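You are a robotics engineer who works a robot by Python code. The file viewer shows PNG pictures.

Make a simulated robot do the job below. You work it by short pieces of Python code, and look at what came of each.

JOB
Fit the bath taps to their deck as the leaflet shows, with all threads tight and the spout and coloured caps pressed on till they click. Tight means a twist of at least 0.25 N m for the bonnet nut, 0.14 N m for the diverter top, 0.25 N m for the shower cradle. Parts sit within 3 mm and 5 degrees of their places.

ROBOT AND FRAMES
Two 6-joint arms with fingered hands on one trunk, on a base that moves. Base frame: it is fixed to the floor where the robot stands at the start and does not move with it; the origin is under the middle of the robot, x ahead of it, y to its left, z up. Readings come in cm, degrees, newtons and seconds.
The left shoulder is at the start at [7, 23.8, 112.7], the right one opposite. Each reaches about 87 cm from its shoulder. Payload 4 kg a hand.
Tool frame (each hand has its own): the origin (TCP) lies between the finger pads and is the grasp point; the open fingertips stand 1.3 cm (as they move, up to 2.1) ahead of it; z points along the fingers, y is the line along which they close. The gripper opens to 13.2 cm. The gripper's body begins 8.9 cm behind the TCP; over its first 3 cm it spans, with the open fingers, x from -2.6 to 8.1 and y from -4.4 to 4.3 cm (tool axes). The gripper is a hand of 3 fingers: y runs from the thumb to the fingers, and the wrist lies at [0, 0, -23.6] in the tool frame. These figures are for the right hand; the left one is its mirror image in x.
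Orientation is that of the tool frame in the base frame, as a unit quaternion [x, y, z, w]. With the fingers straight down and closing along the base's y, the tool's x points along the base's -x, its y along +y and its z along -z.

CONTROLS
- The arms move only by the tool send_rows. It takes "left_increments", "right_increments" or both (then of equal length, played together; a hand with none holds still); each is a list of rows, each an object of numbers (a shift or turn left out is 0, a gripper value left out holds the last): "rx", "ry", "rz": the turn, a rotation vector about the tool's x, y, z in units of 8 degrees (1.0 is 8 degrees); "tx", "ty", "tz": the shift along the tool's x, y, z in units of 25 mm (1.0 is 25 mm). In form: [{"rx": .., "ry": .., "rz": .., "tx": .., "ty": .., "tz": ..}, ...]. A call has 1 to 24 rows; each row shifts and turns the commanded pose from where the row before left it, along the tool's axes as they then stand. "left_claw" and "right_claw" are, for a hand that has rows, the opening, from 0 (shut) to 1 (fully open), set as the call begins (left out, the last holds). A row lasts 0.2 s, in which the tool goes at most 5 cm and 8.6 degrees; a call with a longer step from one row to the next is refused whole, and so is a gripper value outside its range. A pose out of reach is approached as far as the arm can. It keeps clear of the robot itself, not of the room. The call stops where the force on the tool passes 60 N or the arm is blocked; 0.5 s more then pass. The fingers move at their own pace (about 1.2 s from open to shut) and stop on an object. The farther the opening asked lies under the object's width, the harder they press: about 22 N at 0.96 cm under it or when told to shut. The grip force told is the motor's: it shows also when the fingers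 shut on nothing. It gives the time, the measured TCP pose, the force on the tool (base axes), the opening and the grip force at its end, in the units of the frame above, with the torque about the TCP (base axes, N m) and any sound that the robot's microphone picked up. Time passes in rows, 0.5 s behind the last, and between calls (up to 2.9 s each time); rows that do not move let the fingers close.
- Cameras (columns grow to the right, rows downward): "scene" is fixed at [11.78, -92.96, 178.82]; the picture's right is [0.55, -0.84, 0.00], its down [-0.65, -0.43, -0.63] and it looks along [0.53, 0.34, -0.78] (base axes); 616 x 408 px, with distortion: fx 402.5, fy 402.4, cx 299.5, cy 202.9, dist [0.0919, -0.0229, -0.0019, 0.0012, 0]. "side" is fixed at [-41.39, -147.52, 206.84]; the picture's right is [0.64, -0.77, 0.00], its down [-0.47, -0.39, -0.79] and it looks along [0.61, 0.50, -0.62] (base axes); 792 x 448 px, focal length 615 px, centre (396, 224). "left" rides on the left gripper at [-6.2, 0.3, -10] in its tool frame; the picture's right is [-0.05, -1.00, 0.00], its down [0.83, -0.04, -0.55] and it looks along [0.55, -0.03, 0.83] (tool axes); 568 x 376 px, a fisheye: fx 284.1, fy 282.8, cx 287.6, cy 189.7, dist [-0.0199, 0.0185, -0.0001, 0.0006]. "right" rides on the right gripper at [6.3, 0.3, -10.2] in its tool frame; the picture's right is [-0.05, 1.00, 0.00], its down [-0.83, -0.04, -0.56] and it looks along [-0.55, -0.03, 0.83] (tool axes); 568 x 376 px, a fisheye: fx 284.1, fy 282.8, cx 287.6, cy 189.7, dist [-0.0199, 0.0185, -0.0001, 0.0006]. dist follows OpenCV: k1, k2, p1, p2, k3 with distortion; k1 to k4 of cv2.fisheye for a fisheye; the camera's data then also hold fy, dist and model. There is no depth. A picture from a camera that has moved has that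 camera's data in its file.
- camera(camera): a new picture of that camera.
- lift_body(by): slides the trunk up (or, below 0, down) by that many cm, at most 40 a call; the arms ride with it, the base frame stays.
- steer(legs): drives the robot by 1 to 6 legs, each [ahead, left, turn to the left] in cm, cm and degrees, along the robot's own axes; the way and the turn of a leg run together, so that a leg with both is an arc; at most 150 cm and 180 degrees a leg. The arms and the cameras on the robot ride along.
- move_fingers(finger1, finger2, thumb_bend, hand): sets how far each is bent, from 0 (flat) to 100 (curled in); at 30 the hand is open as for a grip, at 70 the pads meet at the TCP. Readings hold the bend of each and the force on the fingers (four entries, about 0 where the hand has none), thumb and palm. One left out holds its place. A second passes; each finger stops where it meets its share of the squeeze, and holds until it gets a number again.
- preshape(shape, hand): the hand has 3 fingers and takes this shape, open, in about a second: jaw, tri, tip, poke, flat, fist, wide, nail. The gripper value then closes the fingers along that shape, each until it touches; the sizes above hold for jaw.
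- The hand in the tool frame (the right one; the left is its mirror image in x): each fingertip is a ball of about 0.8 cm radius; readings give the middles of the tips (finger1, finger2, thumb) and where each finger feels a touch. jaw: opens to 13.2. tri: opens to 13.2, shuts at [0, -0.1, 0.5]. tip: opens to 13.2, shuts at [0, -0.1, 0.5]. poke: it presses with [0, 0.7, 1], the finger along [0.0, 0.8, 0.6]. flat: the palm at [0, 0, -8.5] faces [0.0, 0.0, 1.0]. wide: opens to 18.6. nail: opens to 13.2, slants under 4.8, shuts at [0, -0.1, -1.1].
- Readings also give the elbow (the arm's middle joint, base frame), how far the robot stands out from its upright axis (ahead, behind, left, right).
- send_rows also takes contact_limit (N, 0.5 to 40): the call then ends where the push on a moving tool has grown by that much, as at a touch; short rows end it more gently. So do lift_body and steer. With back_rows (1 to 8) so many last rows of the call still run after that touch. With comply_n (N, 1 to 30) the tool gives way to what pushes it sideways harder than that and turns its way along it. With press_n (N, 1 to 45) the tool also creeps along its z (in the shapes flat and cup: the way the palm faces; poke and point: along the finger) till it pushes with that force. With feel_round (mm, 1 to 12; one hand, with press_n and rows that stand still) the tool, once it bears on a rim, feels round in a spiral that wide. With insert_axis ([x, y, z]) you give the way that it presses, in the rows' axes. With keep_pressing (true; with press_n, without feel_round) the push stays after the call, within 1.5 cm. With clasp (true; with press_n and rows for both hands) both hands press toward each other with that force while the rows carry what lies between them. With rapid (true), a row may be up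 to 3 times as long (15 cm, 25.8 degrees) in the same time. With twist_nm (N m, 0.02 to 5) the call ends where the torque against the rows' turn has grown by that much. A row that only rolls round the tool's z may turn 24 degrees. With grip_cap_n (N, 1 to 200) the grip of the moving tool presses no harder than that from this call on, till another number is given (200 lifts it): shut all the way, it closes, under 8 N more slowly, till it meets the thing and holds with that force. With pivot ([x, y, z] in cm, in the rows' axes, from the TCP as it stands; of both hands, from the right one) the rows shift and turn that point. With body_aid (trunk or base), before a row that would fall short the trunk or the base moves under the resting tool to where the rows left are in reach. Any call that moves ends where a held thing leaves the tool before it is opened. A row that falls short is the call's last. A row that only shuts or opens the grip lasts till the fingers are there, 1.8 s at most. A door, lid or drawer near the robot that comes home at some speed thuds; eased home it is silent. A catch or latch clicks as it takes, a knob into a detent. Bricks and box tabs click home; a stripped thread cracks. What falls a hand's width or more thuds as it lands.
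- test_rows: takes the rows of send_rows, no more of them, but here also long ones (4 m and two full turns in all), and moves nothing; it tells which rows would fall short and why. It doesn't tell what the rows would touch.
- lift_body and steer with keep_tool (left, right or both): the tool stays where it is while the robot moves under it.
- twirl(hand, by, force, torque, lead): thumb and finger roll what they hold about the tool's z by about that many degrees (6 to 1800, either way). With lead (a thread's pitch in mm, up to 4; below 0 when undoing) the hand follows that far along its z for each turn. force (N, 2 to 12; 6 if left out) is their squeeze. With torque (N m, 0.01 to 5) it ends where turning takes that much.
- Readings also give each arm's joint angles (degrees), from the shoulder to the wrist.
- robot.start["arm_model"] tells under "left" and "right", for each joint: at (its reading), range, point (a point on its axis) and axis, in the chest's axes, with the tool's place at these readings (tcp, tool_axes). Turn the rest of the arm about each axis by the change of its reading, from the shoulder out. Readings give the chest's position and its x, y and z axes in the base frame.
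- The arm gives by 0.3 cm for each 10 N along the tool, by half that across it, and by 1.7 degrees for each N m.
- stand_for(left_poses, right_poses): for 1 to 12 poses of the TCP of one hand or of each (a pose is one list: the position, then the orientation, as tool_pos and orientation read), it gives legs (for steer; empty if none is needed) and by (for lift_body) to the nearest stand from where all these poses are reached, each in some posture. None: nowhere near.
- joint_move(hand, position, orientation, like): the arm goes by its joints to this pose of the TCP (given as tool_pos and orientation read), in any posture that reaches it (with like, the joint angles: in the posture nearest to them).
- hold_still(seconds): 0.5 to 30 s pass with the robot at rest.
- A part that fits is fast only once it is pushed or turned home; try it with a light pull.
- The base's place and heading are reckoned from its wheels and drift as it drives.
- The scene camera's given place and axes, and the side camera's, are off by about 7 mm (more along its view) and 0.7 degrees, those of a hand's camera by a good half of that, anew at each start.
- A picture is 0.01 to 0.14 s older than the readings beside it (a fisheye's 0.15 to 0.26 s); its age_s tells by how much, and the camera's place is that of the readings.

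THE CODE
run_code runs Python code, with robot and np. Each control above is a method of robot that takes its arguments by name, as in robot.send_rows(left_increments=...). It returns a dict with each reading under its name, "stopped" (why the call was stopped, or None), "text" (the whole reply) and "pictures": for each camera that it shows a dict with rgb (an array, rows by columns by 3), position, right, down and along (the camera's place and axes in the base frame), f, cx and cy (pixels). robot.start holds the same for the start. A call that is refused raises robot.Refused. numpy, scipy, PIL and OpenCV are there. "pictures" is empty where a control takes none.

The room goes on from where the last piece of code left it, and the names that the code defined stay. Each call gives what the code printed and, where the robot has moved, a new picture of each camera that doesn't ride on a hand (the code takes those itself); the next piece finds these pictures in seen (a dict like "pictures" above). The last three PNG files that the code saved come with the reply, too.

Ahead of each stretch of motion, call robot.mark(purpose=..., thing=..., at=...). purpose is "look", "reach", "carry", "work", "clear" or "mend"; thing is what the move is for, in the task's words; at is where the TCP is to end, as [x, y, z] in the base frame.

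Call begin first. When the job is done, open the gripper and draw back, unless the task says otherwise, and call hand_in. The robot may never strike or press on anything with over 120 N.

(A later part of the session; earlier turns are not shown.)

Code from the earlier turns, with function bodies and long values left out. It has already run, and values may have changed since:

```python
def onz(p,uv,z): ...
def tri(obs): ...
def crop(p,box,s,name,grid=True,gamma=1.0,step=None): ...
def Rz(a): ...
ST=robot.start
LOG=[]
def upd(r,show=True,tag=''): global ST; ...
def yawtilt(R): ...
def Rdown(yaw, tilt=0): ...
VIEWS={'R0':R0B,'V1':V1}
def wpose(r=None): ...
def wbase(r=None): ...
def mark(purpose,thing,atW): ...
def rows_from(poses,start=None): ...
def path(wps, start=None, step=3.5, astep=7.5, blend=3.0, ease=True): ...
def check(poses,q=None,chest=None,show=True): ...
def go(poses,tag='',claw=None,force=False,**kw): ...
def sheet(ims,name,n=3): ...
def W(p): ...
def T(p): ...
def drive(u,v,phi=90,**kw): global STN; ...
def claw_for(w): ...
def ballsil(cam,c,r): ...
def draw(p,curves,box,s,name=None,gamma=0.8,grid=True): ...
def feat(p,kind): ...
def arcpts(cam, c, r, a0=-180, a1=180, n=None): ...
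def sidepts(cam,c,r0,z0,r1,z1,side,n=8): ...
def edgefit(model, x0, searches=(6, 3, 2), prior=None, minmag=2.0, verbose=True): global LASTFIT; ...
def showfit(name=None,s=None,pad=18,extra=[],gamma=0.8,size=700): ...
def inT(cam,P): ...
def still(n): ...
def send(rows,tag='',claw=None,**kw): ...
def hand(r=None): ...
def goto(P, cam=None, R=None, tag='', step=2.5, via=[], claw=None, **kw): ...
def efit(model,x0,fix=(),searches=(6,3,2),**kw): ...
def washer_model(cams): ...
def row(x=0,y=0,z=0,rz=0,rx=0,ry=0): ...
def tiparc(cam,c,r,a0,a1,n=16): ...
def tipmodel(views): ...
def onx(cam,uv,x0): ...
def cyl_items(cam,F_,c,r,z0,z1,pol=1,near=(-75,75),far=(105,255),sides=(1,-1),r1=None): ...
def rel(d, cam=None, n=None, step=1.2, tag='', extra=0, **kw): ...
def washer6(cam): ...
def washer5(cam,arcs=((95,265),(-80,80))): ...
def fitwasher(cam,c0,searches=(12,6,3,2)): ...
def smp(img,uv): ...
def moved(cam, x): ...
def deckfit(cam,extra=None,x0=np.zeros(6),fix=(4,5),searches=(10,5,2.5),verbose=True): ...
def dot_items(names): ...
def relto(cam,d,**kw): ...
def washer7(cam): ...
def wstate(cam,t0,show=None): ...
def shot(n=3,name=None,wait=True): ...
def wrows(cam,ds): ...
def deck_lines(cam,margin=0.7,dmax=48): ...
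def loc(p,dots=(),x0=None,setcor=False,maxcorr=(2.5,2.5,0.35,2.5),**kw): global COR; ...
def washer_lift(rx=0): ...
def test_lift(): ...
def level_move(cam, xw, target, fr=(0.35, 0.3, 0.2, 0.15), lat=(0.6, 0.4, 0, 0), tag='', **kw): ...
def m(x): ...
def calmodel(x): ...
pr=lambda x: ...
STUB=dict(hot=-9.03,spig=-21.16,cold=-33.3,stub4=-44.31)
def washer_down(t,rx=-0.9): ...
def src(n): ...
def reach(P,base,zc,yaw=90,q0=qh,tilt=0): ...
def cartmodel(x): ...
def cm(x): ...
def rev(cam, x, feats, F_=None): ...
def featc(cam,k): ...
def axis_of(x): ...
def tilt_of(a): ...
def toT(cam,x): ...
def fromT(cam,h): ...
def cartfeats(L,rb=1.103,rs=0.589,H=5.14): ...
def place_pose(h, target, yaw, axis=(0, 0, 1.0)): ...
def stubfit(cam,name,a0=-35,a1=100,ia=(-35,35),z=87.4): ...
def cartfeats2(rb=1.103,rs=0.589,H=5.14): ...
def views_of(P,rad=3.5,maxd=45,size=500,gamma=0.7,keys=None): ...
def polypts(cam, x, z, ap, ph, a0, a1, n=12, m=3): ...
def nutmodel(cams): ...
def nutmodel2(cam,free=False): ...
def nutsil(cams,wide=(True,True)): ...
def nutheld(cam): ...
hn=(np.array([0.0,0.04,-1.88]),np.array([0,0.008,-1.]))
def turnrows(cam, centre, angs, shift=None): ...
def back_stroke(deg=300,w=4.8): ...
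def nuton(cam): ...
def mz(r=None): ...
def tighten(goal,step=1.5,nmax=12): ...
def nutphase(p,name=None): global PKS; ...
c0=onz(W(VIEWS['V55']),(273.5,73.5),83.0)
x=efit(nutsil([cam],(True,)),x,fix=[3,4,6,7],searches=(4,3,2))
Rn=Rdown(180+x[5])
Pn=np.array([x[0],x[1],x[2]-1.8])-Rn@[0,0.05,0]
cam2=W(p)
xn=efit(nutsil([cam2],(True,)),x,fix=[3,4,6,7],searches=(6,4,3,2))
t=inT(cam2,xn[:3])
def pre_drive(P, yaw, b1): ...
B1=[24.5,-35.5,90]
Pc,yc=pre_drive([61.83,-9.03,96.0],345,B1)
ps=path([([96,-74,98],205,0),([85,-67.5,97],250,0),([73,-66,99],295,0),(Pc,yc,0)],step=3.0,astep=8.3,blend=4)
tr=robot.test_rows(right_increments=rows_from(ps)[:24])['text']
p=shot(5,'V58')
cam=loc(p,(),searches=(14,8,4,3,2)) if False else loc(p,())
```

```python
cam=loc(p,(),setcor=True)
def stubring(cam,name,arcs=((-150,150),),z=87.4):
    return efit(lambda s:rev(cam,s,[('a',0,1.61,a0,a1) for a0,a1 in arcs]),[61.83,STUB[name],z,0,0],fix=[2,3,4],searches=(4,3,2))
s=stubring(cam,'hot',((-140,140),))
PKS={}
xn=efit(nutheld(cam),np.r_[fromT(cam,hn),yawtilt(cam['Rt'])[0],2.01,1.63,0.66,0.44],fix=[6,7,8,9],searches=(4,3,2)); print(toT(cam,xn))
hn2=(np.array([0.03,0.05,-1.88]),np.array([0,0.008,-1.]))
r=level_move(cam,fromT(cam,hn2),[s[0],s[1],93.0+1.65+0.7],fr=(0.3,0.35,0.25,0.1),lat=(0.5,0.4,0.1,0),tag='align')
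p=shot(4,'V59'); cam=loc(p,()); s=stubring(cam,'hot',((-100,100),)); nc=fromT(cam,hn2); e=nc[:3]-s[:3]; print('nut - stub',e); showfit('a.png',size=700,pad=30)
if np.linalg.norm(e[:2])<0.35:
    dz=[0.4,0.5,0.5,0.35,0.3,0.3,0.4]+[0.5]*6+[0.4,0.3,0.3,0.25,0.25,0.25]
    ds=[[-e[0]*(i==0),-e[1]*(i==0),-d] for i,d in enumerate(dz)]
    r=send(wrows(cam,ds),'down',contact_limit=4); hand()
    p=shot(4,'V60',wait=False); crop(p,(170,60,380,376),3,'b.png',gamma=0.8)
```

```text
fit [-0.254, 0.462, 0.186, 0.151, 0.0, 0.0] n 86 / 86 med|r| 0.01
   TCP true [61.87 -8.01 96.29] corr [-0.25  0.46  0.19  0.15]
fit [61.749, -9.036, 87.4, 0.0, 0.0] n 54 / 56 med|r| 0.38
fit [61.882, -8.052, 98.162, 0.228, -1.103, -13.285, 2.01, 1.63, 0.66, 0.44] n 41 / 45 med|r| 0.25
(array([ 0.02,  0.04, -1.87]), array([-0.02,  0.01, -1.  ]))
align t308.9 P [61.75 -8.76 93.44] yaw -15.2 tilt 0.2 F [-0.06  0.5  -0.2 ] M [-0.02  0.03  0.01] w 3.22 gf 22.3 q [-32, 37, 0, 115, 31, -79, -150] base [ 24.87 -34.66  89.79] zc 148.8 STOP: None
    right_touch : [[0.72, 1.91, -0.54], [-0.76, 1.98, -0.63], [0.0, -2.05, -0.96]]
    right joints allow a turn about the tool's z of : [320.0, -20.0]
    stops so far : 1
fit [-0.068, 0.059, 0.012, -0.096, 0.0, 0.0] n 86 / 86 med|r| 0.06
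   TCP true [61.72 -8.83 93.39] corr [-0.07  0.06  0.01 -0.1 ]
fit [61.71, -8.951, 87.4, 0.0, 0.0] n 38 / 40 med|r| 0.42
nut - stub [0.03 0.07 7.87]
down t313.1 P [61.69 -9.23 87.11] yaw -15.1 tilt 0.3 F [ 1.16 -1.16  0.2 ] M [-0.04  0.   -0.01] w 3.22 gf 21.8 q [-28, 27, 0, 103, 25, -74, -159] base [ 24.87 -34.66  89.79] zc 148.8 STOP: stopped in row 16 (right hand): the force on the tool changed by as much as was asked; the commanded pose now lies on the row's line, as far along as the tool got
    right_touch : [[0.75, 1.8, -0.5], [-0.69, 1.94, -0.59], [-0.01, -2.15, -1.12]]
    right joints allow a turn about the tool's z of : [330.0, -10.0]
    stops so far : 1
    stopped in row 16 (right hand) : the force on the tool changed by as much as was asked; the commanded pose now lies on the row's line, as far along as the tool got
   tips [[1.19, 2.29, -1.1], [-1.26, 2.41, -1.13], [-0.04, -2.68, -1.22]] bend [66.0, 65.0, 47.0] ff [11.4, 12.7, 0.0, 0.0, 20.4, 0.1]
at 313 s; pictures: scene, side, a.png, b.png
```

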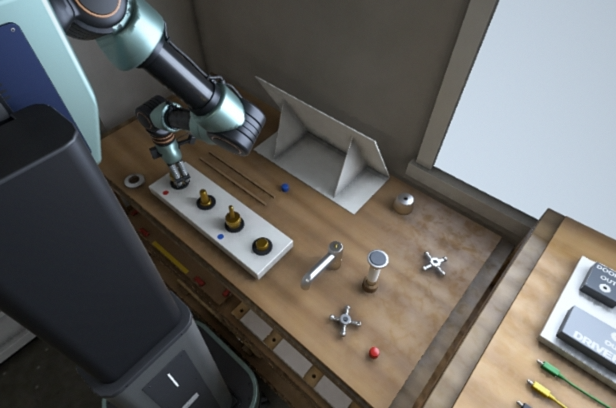

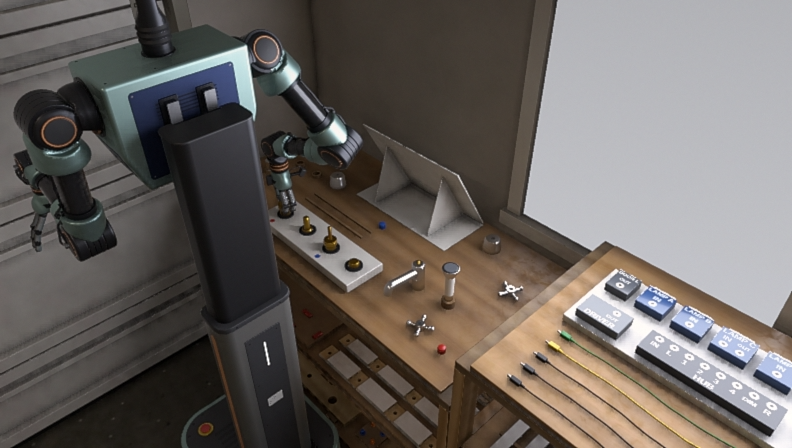

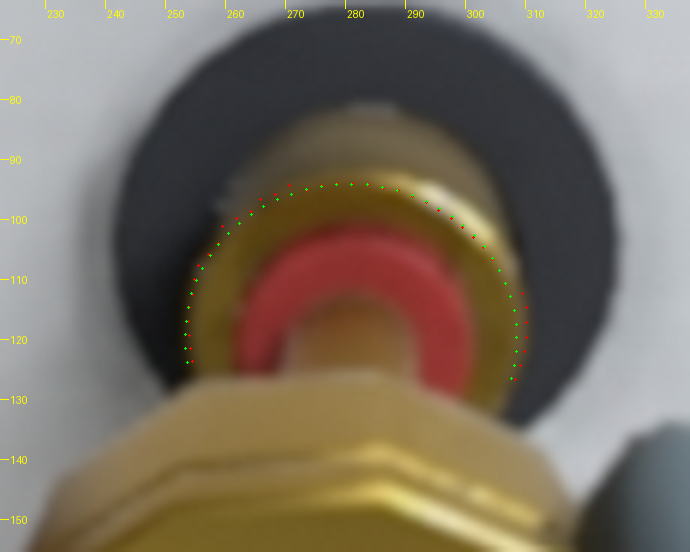

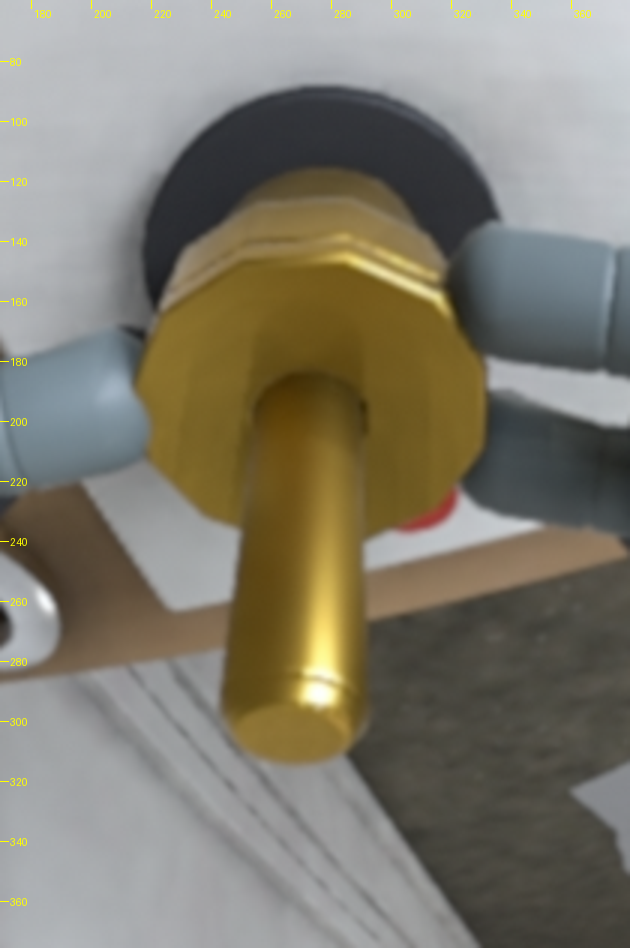

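```python
mark('work','bonnet nut',[61.8,-9.03,86.2])
cam=W(p)
r=send(wrows(cam,[[0.04,-0.02,0]])+still(1)+[row(rz=a) for a in [5,10,12]+[15]*19+[6]][:22],'screw',press_n=5,twist_nm=0.15); hand()
p=shot(3,wait=False); crop(p,(170,60,380,376),3,'a.png',gamma=0.8)
```

```text
screw t318.3 P [61.75 -8.98 86.89] yaw 32.7 tilt 0.4 F [ 2.32 -1.62  6.1 ] M [-0.05 -0.07  0.04] w 3.31 gf 21.9 q [-27, 27, 0, 102, 24, -74, 153] base [ 24.87 -34.66  89.79] zc 148.8 STOP: None
    right_touch : [[0.67, 1.85, -0.49], [-0.7, 2.05, -0.56], [0.02, -1.97, -1.05]]
    right joints allow a turn about the tool's z of : [20.0, -320.0]
    stops so far : 1
   tips [[1.19, 2.29, -1.1], [-1.16, 2.46, -1.26], [0.05, -2.62, -1.14]] bend [66.0, 65.0, 47.0] ff [11.6, 13.5, 0.0, 0.1, 19.5, 0.0]
at 318 s; pictures: scene, side, a.png
```

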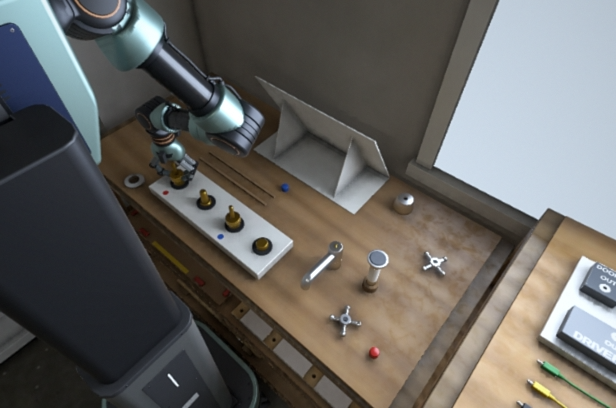

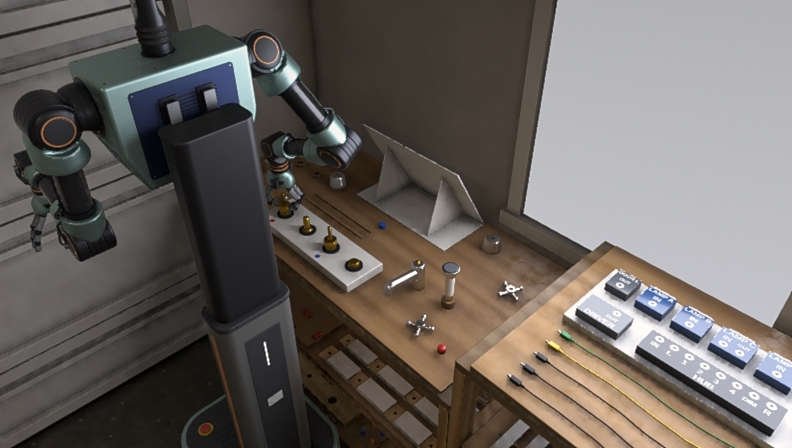

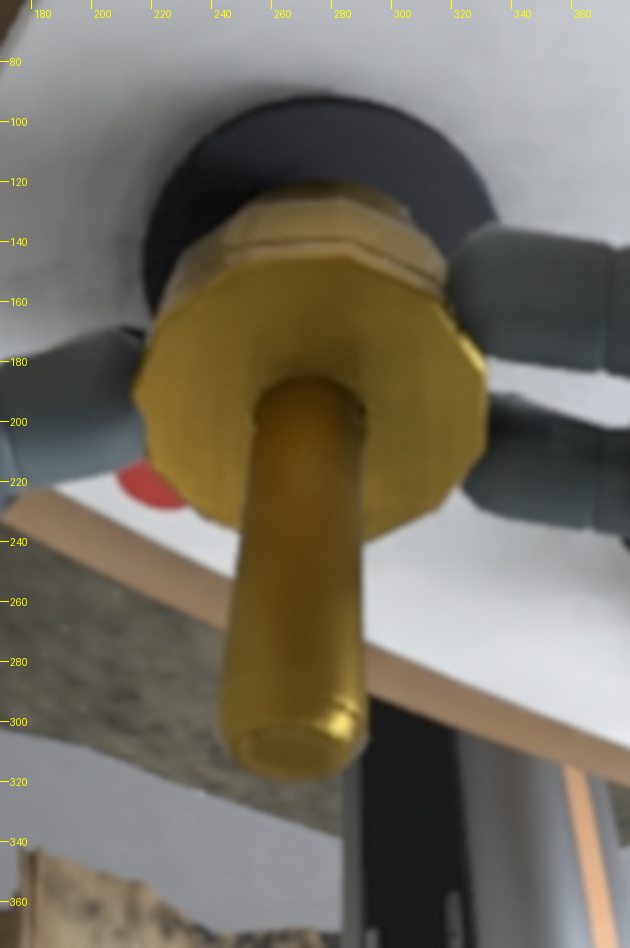

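```python
for k in range(2):
    r=back_stroke(300)
    r=send(still(1),'pinch',claw=0)
    r=send([row(rz=10)]+[row(rz=20)]*14+[row(rz=10)],'screw',press_n=3,twist_nm=0.15); hand()
    if r['stopped']: break
p=shot(3,wait=False); crop(p,(170,60,380,376),3,'a.png',gamma=0.8)
```

```text
wind back t323.3 P [61.87 -9.16 86.65] yaw -27.0 tilt 0.5 F [ 0.41 -0.05  0.1 ] M [-0.02 -0.02 -0.01] w 4.87 gf 0.0 q [-27, 27, 0, 102, 25, -74, -148] base [ 24.87 -34.66  89.79] zc 148.8 STOP: None
    right joints allow a turn about the tool's z of : [320.0, -20.0]
    stops so far : 1
pinch t324.6 P [61.93 -9.09 86.59] yaw -27.5 tilt 0.6 F [ 1.25 -1.86  1.2 ] M [-0.03  0.07 -0.01] w 3.43 gf 15.6 q [-27, 27, 0, 102, 25, -74, -147] base [ 24.87 -34.66  89.79] zc 148.8 STOP: None
    left_mean force : [-0.03, -0.21, -0.01]
    right_mean force : [-0.11, -0.58, 0.28]
    right_touch : [[0.67, 1.84, -0.67], [-0.83, 2.0, -0.71], [0.04, -2.1, -1.21]]
    right joints allow a turn about the tool's z of : [320.0, -20.0]
    stops so far : 1
screw t328.9 P [61.82 -9.09 86.57] yaw 32.6 tilt 0.5 F [-0.06  0.5   2.7 ] M [-0.06 -0.06  0.04] w 3.28 gf 22.5 q [-27, 27, 0, 101, 25, -74, 152] base [ 24.87 -34.66  89.79] zc 148.8 STOP: None
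    right_touch : [[0.73, 1.84, -0.43], [-0.73, 1.99, -0.58], [0.05, -2.04, -1.03]]
    right joints allow a turn about the tool's z of : [20.0, -320.0]
    stops so far : 1
   tips [[1.18, 2.31, -1.12], [-1.27, 2.52, -1.12], [-0.05, -2.6, -1.18]] bend [66.0, 65.0, 47.0] ff [10.0, 10.6, 0.0, 0.0, 20.8, 0.0]
wind back t332.8 P [61.66 -8.97 86.27] yaw -27.1 tilt 0.3 F [0.32 0.65 0.3 ] M [ 0.03  0.   -0.01] w 4.87 gf 0.0 q [-27, 26, 0, 101, 24, -73, -148] base [ 24.87 -34.66  89.79] zc 148.8 STOP: None
    right joints allow a turn about the tool's z of : [320.0, -20.0]
    stops so far : 1
pinch t333.9 P [61.91 -9.16 86.33] yaw -27.2 tilt 0.4 F [-0.35 -0.45  0.9 ] M [-0.02  0.05 -0.02] w 3.48 gf 15.4 q [-27, 26, 0, 101, 24, -73, -148] base [ 24.87 -34.66  89.79] zc 148.8 STOP: None
    left_mean force : [0.13, 0.3, 0.14]
    right_mean force : [-0.02, -0.26, 0.22]
    right_touch : [[0.72, 1.9, -1.11], [-0.83, 2.01, -1.06], [0.04, -1.87, -1.32]]
    right joints allow a turn about the tool's z of : [320.0, -20.0]
    stops so far : 1
screw t338.1 P [61.66 -9.04 86.2 ] yaw 32.4 tilt 0.5 F [-2.71 -0.85  3.  ] M [ 0.03 -0.01  0.05] w 3.22 gf 22.0 q [-27, 26, 0, 101, 25, -73, 152] base [ 24.87 -34.66  89.79] zc 148.7 STOP: None
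    right_touch : [[0.92, 1.81, -1.08], [-0.86, 1.94, -1.13], [0.03, -2.0, -1.2]]
    right joints allow a turn about the tool's z of : [20.0, -320.0]
    stops so far : 1
   tips [[1.18, 2.27, -1.17], [-1.16, 2.4, -1.12], [0.01, -2.58, -1.25]] bend [66.0, 65.0, 48.0] ff [10.1, 10.9, 0.0, 0.0, 19.7, 0.0]
at 338 s; pictures: scene, side, a.png
```

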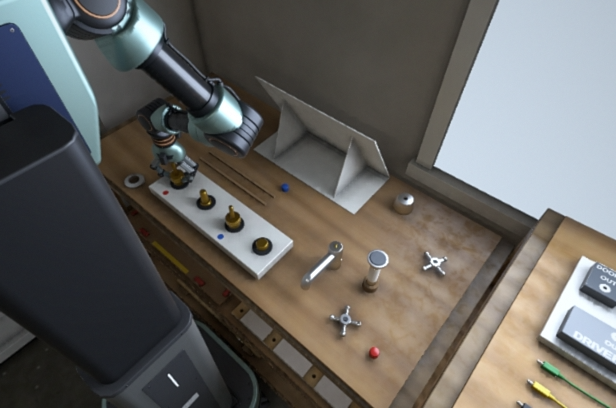

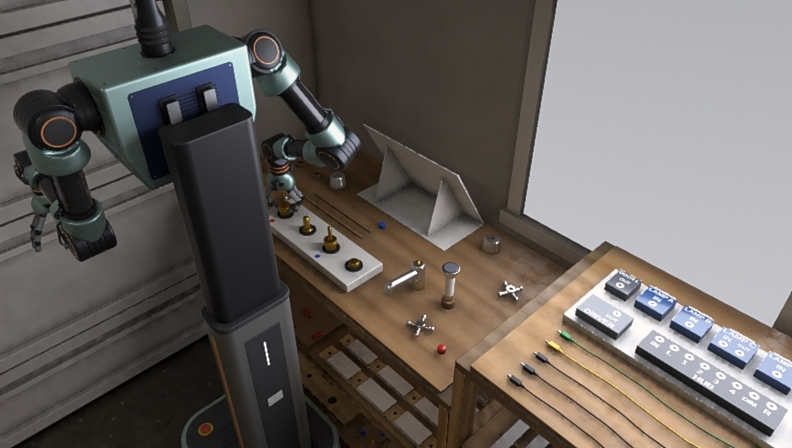

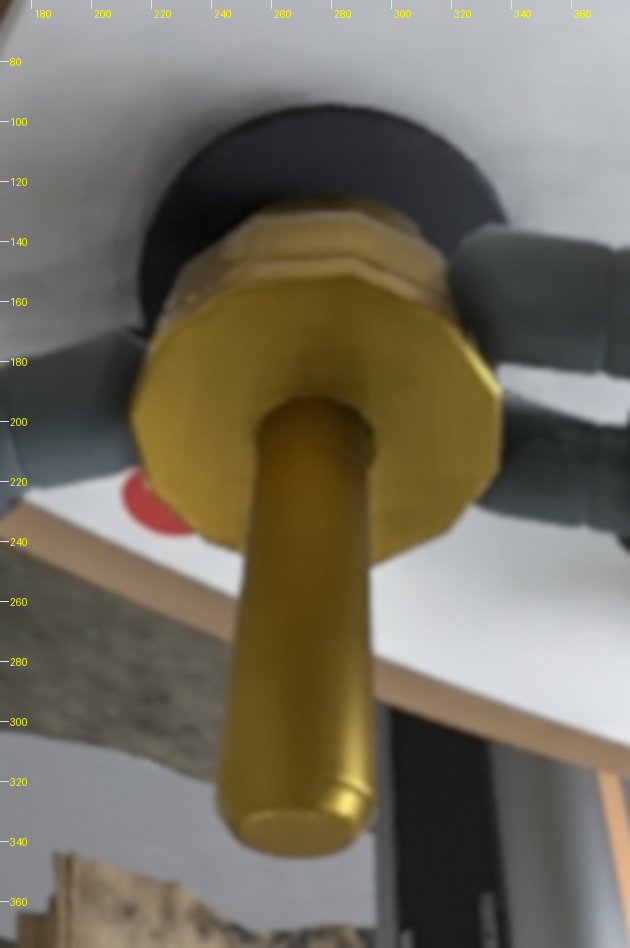

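```python
n=13; r=send([row(z=-0.2)]+[row(rz=-300/n)]*n,'wind back',claw=claw_for(4.8))
r=send(still(1),'pinch',claw=0)
r=send([row(rz=a) for a in [10]+[18]*8+[12,8]+[5]*13],'screw',press_n=3,twist_nm=0.2); hand()
p=shot(3,wait=False); crop(p,(170,60,380,376),3,'a.png',gamma=0.8)
```

```text
wind back t341.2 P [61.79 -9.02 86.28] yaw -27.0 tilt 0.5 F [-0.1  -0.01 -0.2 ] M [-0.02  0.01  0.  ] w 4.87 gf 0.0 q [-27, 26, 0, 101, 25, -73, -148] base [ 24.87 -34.66  89.79] zc 148.8 STOP: None
    right joints allow a turn about the tool's z of : [320.0, -20.0]
    stops so far : 1
pinch t342.3 P [61.79 -9.06 86.23] yaw -27.1 tilt 0.6 F [-0.47 -1.07 -0.8 ] M [ 0.01  0.01 -0.04] w 3.52 gf 21.8 q [-27, 26, 0, 101, 25, -73, -148] base [ 24.87 -34.66  89.79] zc 148.8 STOP: None
    left_mean force : [-0.32, 0.07, 0.16]
    right_mean force : [-0.38, -0.74, 0.27]
    right_touch : [[0.86, 1.95, -1.02], [-0.97, 1.86, -1.14], [-0.11, -1.99, -1.1]]
    right joints allow a turn about the tool's z of : [320.0, -20.0]
    stops so far : 1
screw t347.7 P [61.58 -9.06 86.1 ] yaw 109.8 tilt 0.4 F [-0.76  1.21  0.7 ] M [-0.02 -0.04  0.06] w 3.26 gf 21.9 q [-27, 26, 0, 101, 24, -73, 75] base [ 24.87 -34.66  89.79] zc 148.8 STOP: stopped in row 22 (right hand): the torque grew by the amount asked; the commanded pose is now the measured one
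    right_touch : [[1.02, 1.87, -1.1], [-1.13, 1.94, -1.14], [-0.09, -2.0, -1.24]]
    right joints allow a turn about the tool's z of : [90.0, -240.0]
    stops so far : 1
    stopped in row 22 (right hand) : the torque grew by the amount asked; the commanded pose is now the measured one
   tips [[1.21, 2.32, -1.19], [-1.24, 2.43, -1.16], [-0.04, -2.61, -1.23]] bend [67.0, 65.0, 47.0] ff [8.8, 10.8, 0.0, 0.1, 19.1, 0.0]
at 348 s; pictures: scene, side, a.png
```

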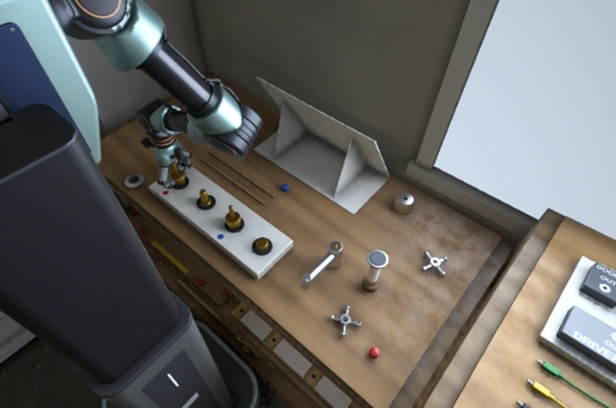

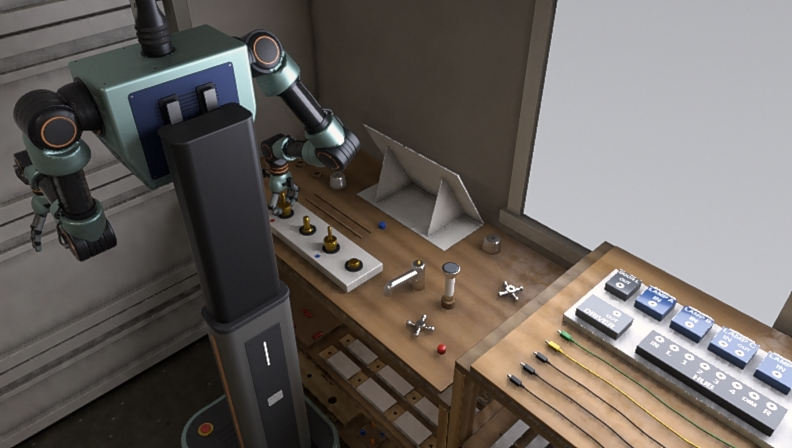

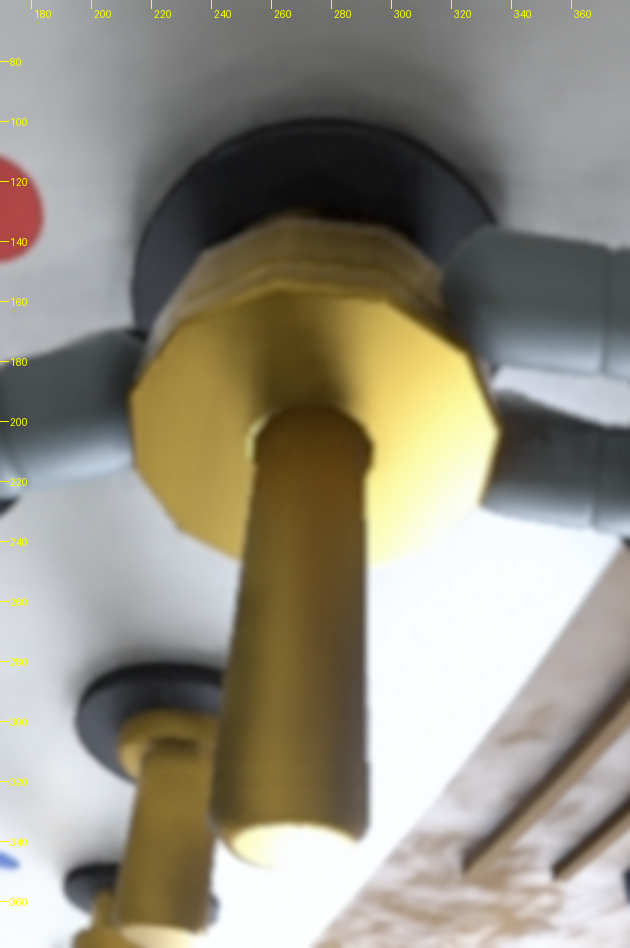

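```python
r=send([row(rz=1.5)]*3,'tighten')
r=tighten(0.38,2.0,5)
p2=shot(3,wait=False); nutphase(p2,'a.png')
sheet(views_of([54.3,4.1,82.0],rad=4.5,maxd=45,size=500)[:6],'b.png')
```

```text
tighten t348.5 P [61.59 -9.04 86.07] yaw 105.8 tilt 0.5 F [-0.    0.81  1.6 ] M [-0.03 -0.05  0.26] w 3.26 gf 22.6 q [-27, 26, 0, 100, 24, -73, 79] base [ 24.87 -34.66  89.79] zc 148.8 STOP: None
    right_touch : [[0.91, 1.59, -1.19], [-1.02, 2.07, -1.09], [-0.09, -2.04, -1.24]]
    right joints allow a turn about the tool's z of : [90.0, -250.0]
    stops so far : 1
[(np.float64(103.8), 0.29), (np.float64(101.7), 0.26), (np.float64(100.0), 0.32), (np.float64(97.9), 0.26), (np.float64(95.8), 0.32)]
 t351.9 P [61.59 -9.05 86.09] yaw 95.8 tilt 0.3 F [-0.53  1.75  0.1 ] M [-0.   -0.07  0.32] w 3.2 gf 22.2 q [-27, 26, 0, 101, 24, -73, 89] base [ 24.87 -34.66  89.79] zc 148.6 STOP: None
    right_touch : [[0.82, 1.87, -1.09], [-0.8, 2.01, -1.15], [0.03, -1.97, -1.23]]
    right joints allow a turn about the tool's z of : [80.0, -260.0]
    stops so far : 1
   tips [[1.17, 2.24, -1.14], [-1.2, 2.49, -1.19], [0.02, -2.59, -1.3]] bend [67.0, 65.0, 47.0] ff [10.9, 9.6, 0.0, 0.1, 18.3, 0.0]
nut phase world 2.2, in hand -3.5 [61.68 -9.05 88.49]
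[('V27', 21), ('V60', 25), ('V44', 26), ('V26', 28), ('V59', 29), ('V58', 31), ('V39', 39), ('V37', 40), ('V36', 42), ('V52', 44), ('V53', 45)]
at 352 s; pictures: scene, side, a.png, b.png
```

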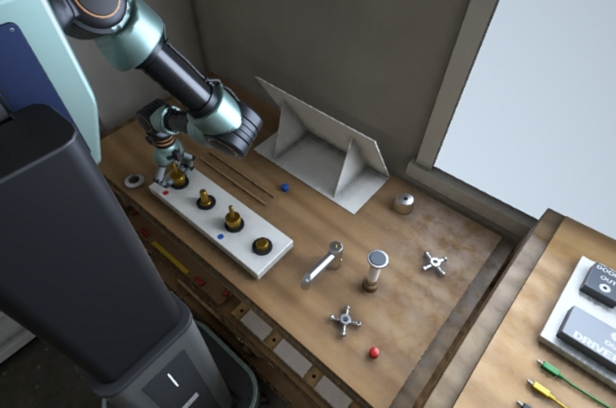

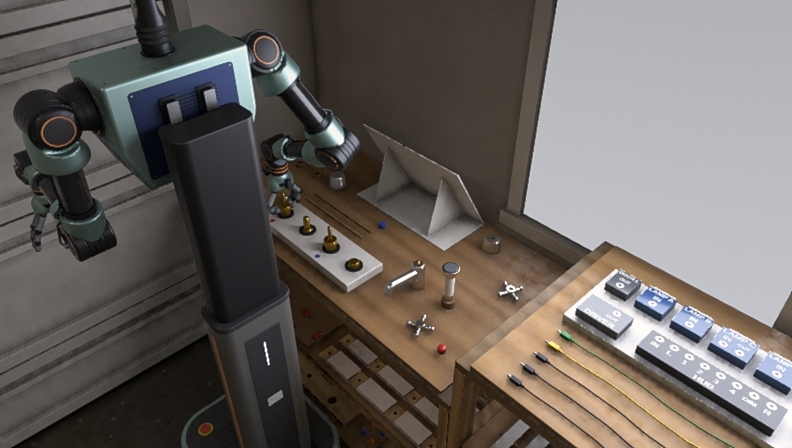

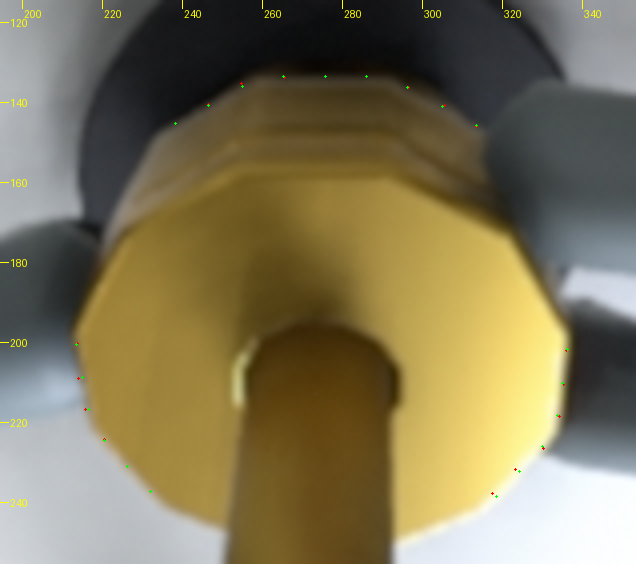

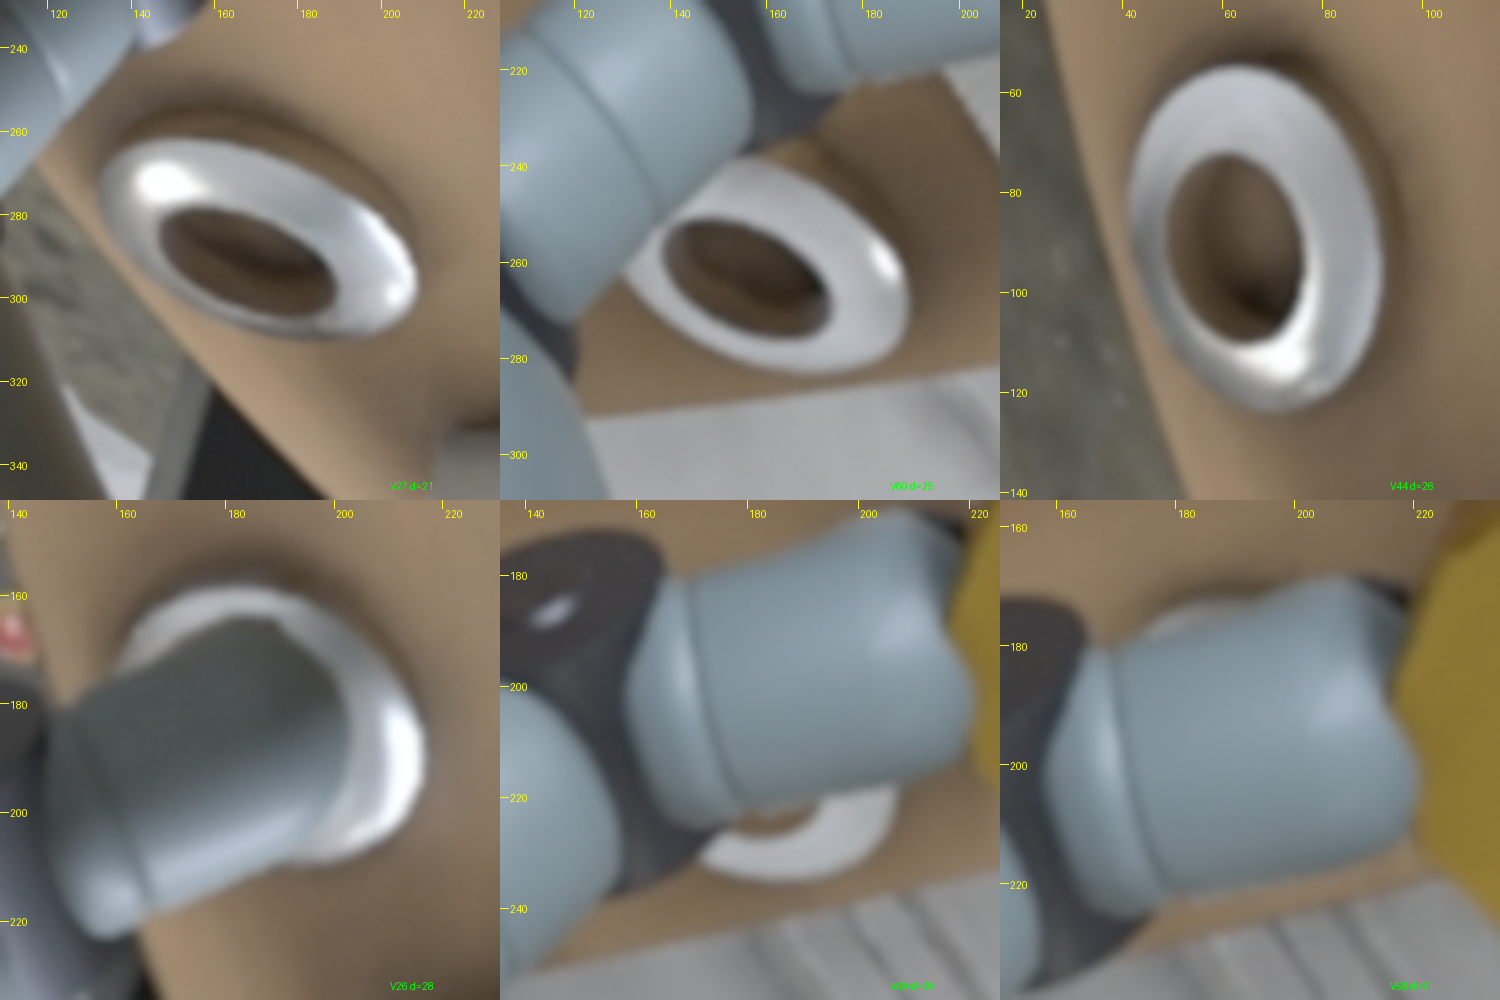

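```python
def nutphase(p,name=None,ph0=0):
    global PKS
    cam=W(p); PKS={}
    xn=efit(nuton(cam),np.r_[fromT(cam,(np.array([0.0,0.03,-2.35]),hn[1]))[:3],0,0,yawtilt(cam['Rt'])[0]+ph0,2.01,1.63],fix=[3,4,6,7],searches=(6,4,3,2),verbose=False)
    print('nut phase world %.1f, in hand %.1f'%(xn[5]%30,(xn[5]-yawtilt(cam['Rt'])[0]+15)%30-15),xn[:3]); 
    if name: showfit(name,size=700)
nutphase(p,'a.png',-10); p3=shot(3); nutphase(p3,'b.png',-3)
ms=[]
for i in range(4): upd(robot.hold_still(seconds=0.5),show=False); ms.append(round(float(mz()),3))
print(ms)
for r_ in LOG[-40:]:
    t=r_['text']
    for w in ('crack','click','sound','heard','thud'):
        if w in t: print(r_['time'],t[t.index(w)-60:t.index(w)+60])
```

```text
nut phase world 9.2, in hand -10.5 [61.63 -9.02 88.43]
nut phase world 2.9, in hand -2.8 [61.69 -9.04 88.48]
[0.3, 0.32, 0.35, 0.32]
at 354 s; pictures: scene, side, a.png, b.png
```

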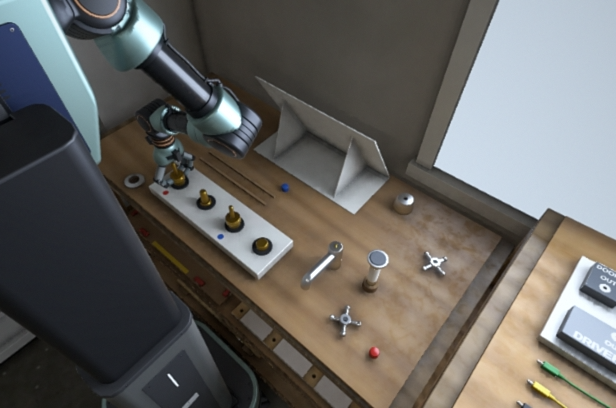

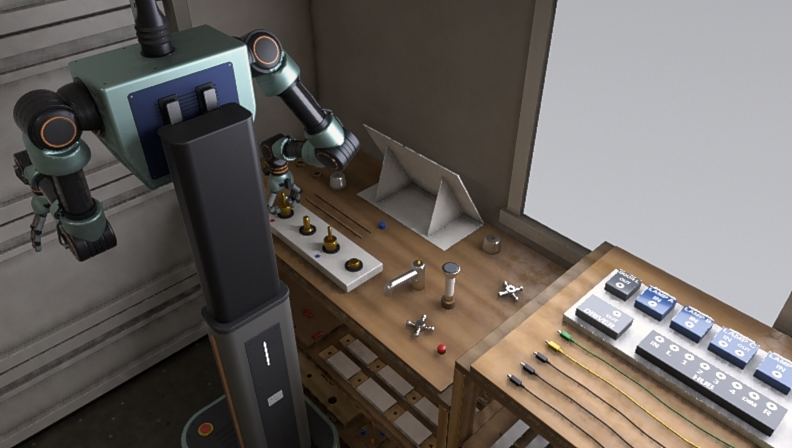

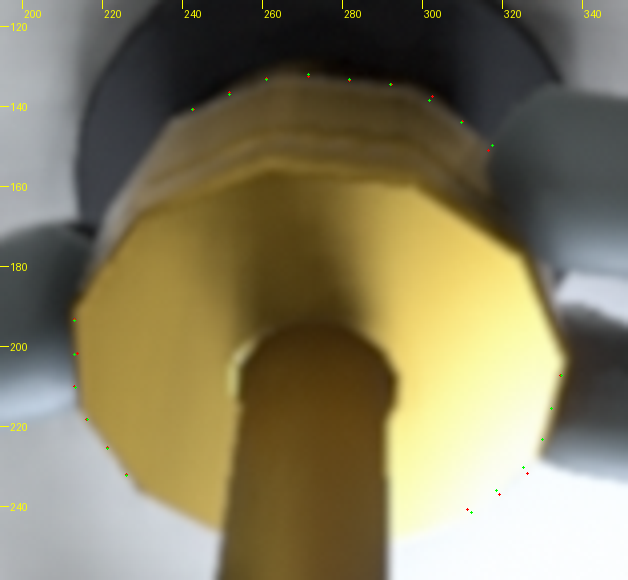

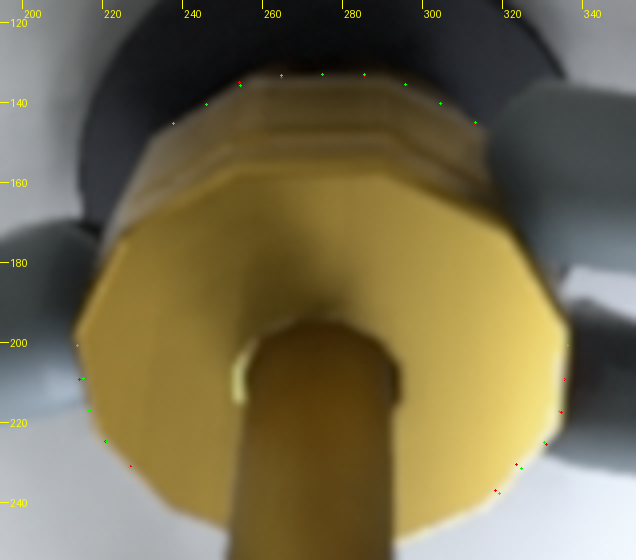

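```python
r=tighten(0.39,3.0,3)
p3=shot(3); nutphase(p3,None,0); print(mz())
```

```text
[(np.float64(93.3), 0.35), (np.float64(89.9), 0.35), (np.float64(86.8), 0.37)]
 t356.3 P [61.6  -9.01 86.1 ] yaw 86.8 tilt 0.4 F [-1.17  2.87 -0.9 ] M [ 0.02 -0.07  0.37] w 3.19 gf 22.4 q [-27, 26, 0, 100, 24, -73, 98] base [ 24.87 -34.66  89.79] zc 148.6 STOP: None
    right_touch : [[0.87, 1.79, -1.05], [-0.95, 1.99, -1.16], [0.01, -2.01, -1.21]]
    right joints allow a turn about the tool's z of : [70.0, -270.0]
    stops so far : 1
   tips [[1.17, 2.24, -1.14], [-1.2, 2.49, -1.19], [0.02, -2.59, -1.3]] bend [67.0, 65.0, 47.0] ff [11.7, 9.5, 0.0, 0.0, 19.6, 0.0]
nut phase world 0.4, in hand 3.6 [61.67 -9.03 88.51]
0.44
at 357 s; pictures: scene, side
```

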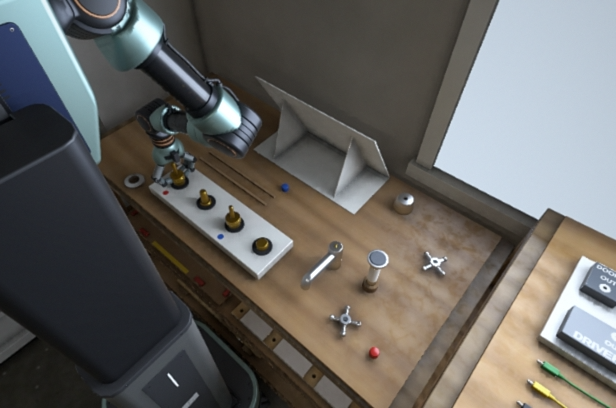

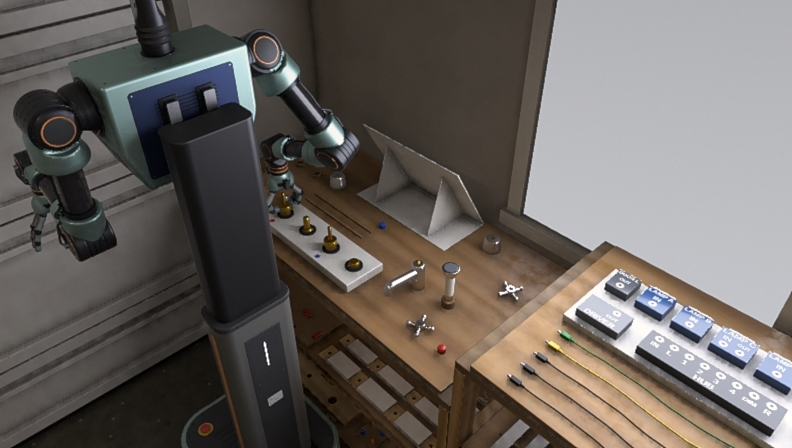

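```python
cs=[W(VIEWS[k]) for k in ('V27','V44','V60')]
X,e=tri([(cs[0],(169,291)),(cs[1],(62,91)),(cs[2],(156,263))]); print(X,e)
def ringm(cams,own=True):
    def m(x):
        # u,v,ztop,_,_, rhole, R, z of shoulder below top, per-view shifts
        out=[]
        for i,c in enumerate(cams):
            y=np.r_[x[:3],0,0]
            if own and i>0: y[:2]+=x[6+2*i:8+2*i]
            out+=rev(c,y,[('a',0,x[5],-180,180,'b',1),('a',-x[7],x[6],-80,80,'b',-1)])
            out+=rev(c,y,[('a',-x[7],x[6],100,260,'b',-1)]) if i==1 else []
        return out
    return m
x=efit(ringm(cs),[X[0],X[1],X[2],0,0,1.7,2.9,0.5,0,0,0,0],fix=[3,4,8,9,10,11],searches=(5,3,2)); showfit('a.png',size=640,pad=10)
xr=x.copy()
```

```text
[54.27  4.29 82.35] [array([-1.9,  0.3]), array([1.1, 0.7]), array([-0.7, -0.6])]
fit [54.267, 4.31, 82.44, 0.0, 0.0, 1.62, 2.936, 0.316, 0.0, 0.0, 0.0, 0.0] n 325 / 344 med|r| 0.30
at 357 s; pictures: a.png
```

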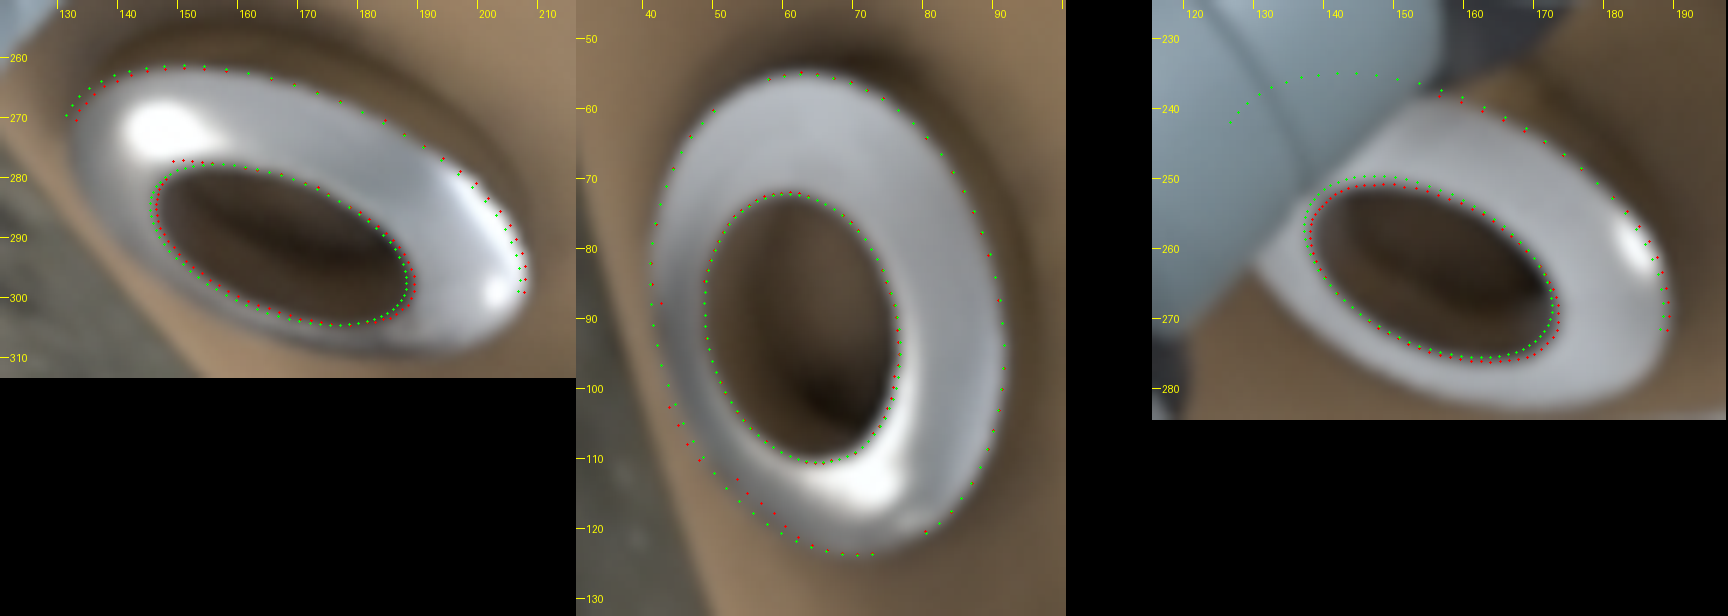

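```python
mark('clear','bonnet nut',[61.6,-6,90])
r=send(still(1),'open',claw=claw_for(4.8))
p=shot(3,'V61',wait=False); nutphase(p,None,3)
mark('reach','chrome ring',[54.2,4.3,81.6])
P0,R0=wpose()
ps=path([(P0+[0,0,3.4],R0),(P0+[0,5.0,4.2],R0),([54.6,3.8,88],90,0),([54.2,4.3,85.6],90,0)],step=2.2,blend=1.6); check(ps)
print([p_[0].round(1).tolist() for p_ in ps])
r=go(ps,'over ring',claw=claw_for(6.5)); hand()
p=shot(5,'V62'); cam=W(p)
x=efit(ringm([cam],False),xr,fix=[2,3,4,5,6,7,8,9,10,11],searches=(12,6,3))
x=efit(lambda x:rev(cam,np.r_[x[:3],0,0],[('a',0,x[5],-180,180,'b',1),('a',-x[7],x[6],-180,180,'b',-1)]),x[:8],fix=[2,3,4],searches=(4,3,2)); print(inT(cam,x[:3])); showfit('a.png',size=900,pad=40)
```

```text
open t357.9 P [61.79 -9.02 86.02] yaw 86.1 tilt 0.6 F [-0.45 -0.46  0.  ] M [0.01 0.02 0.03] w 4.83 gf 0.1 q [-27, 26, 0, 100, 24, -73, 98] base [ 24.87 -34.67  89.79] zc 148.9 STOP: None
    left_mean force : [-0.1, -0.02, 0.05]
    right_mean force : [-0.02, 0.93, -0.15]
    right joints allow a turn about the tool's z of : [70.0, -270.0]
    stops so far : 1
nut phase world 0.6, in hand 4.5 [61.69 -8.94 88.43]
check n 11 err 0.00 qmin [-28.   8.  83.   8. -86.  89.] qmax [ -2.  30. 106.  27. -74. 101.] qend [ -2.   8.  83.   8. -81.  89.] elbow zmin 117
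[[61.8, -9.0, 87.1], [61.8, -8.6, 89.1], [61.8, -6.7, 89.8], [61.7, -4.7, 90.1], [60.7, -2.9, 89.9], [59.3, -1.4, 89.5], [58.0, 0.2, 89.0], [56.6, 1.7, 88.6], [55.2, 3.2, 88.2], [54.4, 4.1, 86.6], [54.2, 4.3, 85.6]]
over ring t360.5 P [54.07  4.33 85.78] yaw 89.8 tilt 0.0 F [ 0.52 -0.13 -0.7 ] M [-0.01 -0.01  0.01] w 6.53 gf 0.0 q [-3, 8, 0, 85, 8, -82, 89] base [ 24.87 -34.66  89.79] zc 148.7 STOP: None
    right joints allow a turn about the tool's z of : [80.0, -260.0]
    stops so far : 1
   tips [[1.24, 4.01, -0.02], [-1.22, 4.03, 0.15], [-0.06, -4.05, 0.01]] bend [51.0, 51.0, 43.0] ff [0.0, 0.0, 0.0, 0.1, 0.1, 0.0]
fit [54.277, 4.399, 82.44, 0.0, 0.0, 1.62, 2.936, 0.316, 0.0, 0.0, 0.0, 0.0] n 104 / 104 med|r| 0.46
fit [54.289, 4.423, 82.44, 0.0, 0.0, 1.656, 2.91, 0.306] n 141 / 144 med|r| 0.11
[0.09 0.22 3.34]
at 361 s; pictures: scene, side, a.png
```

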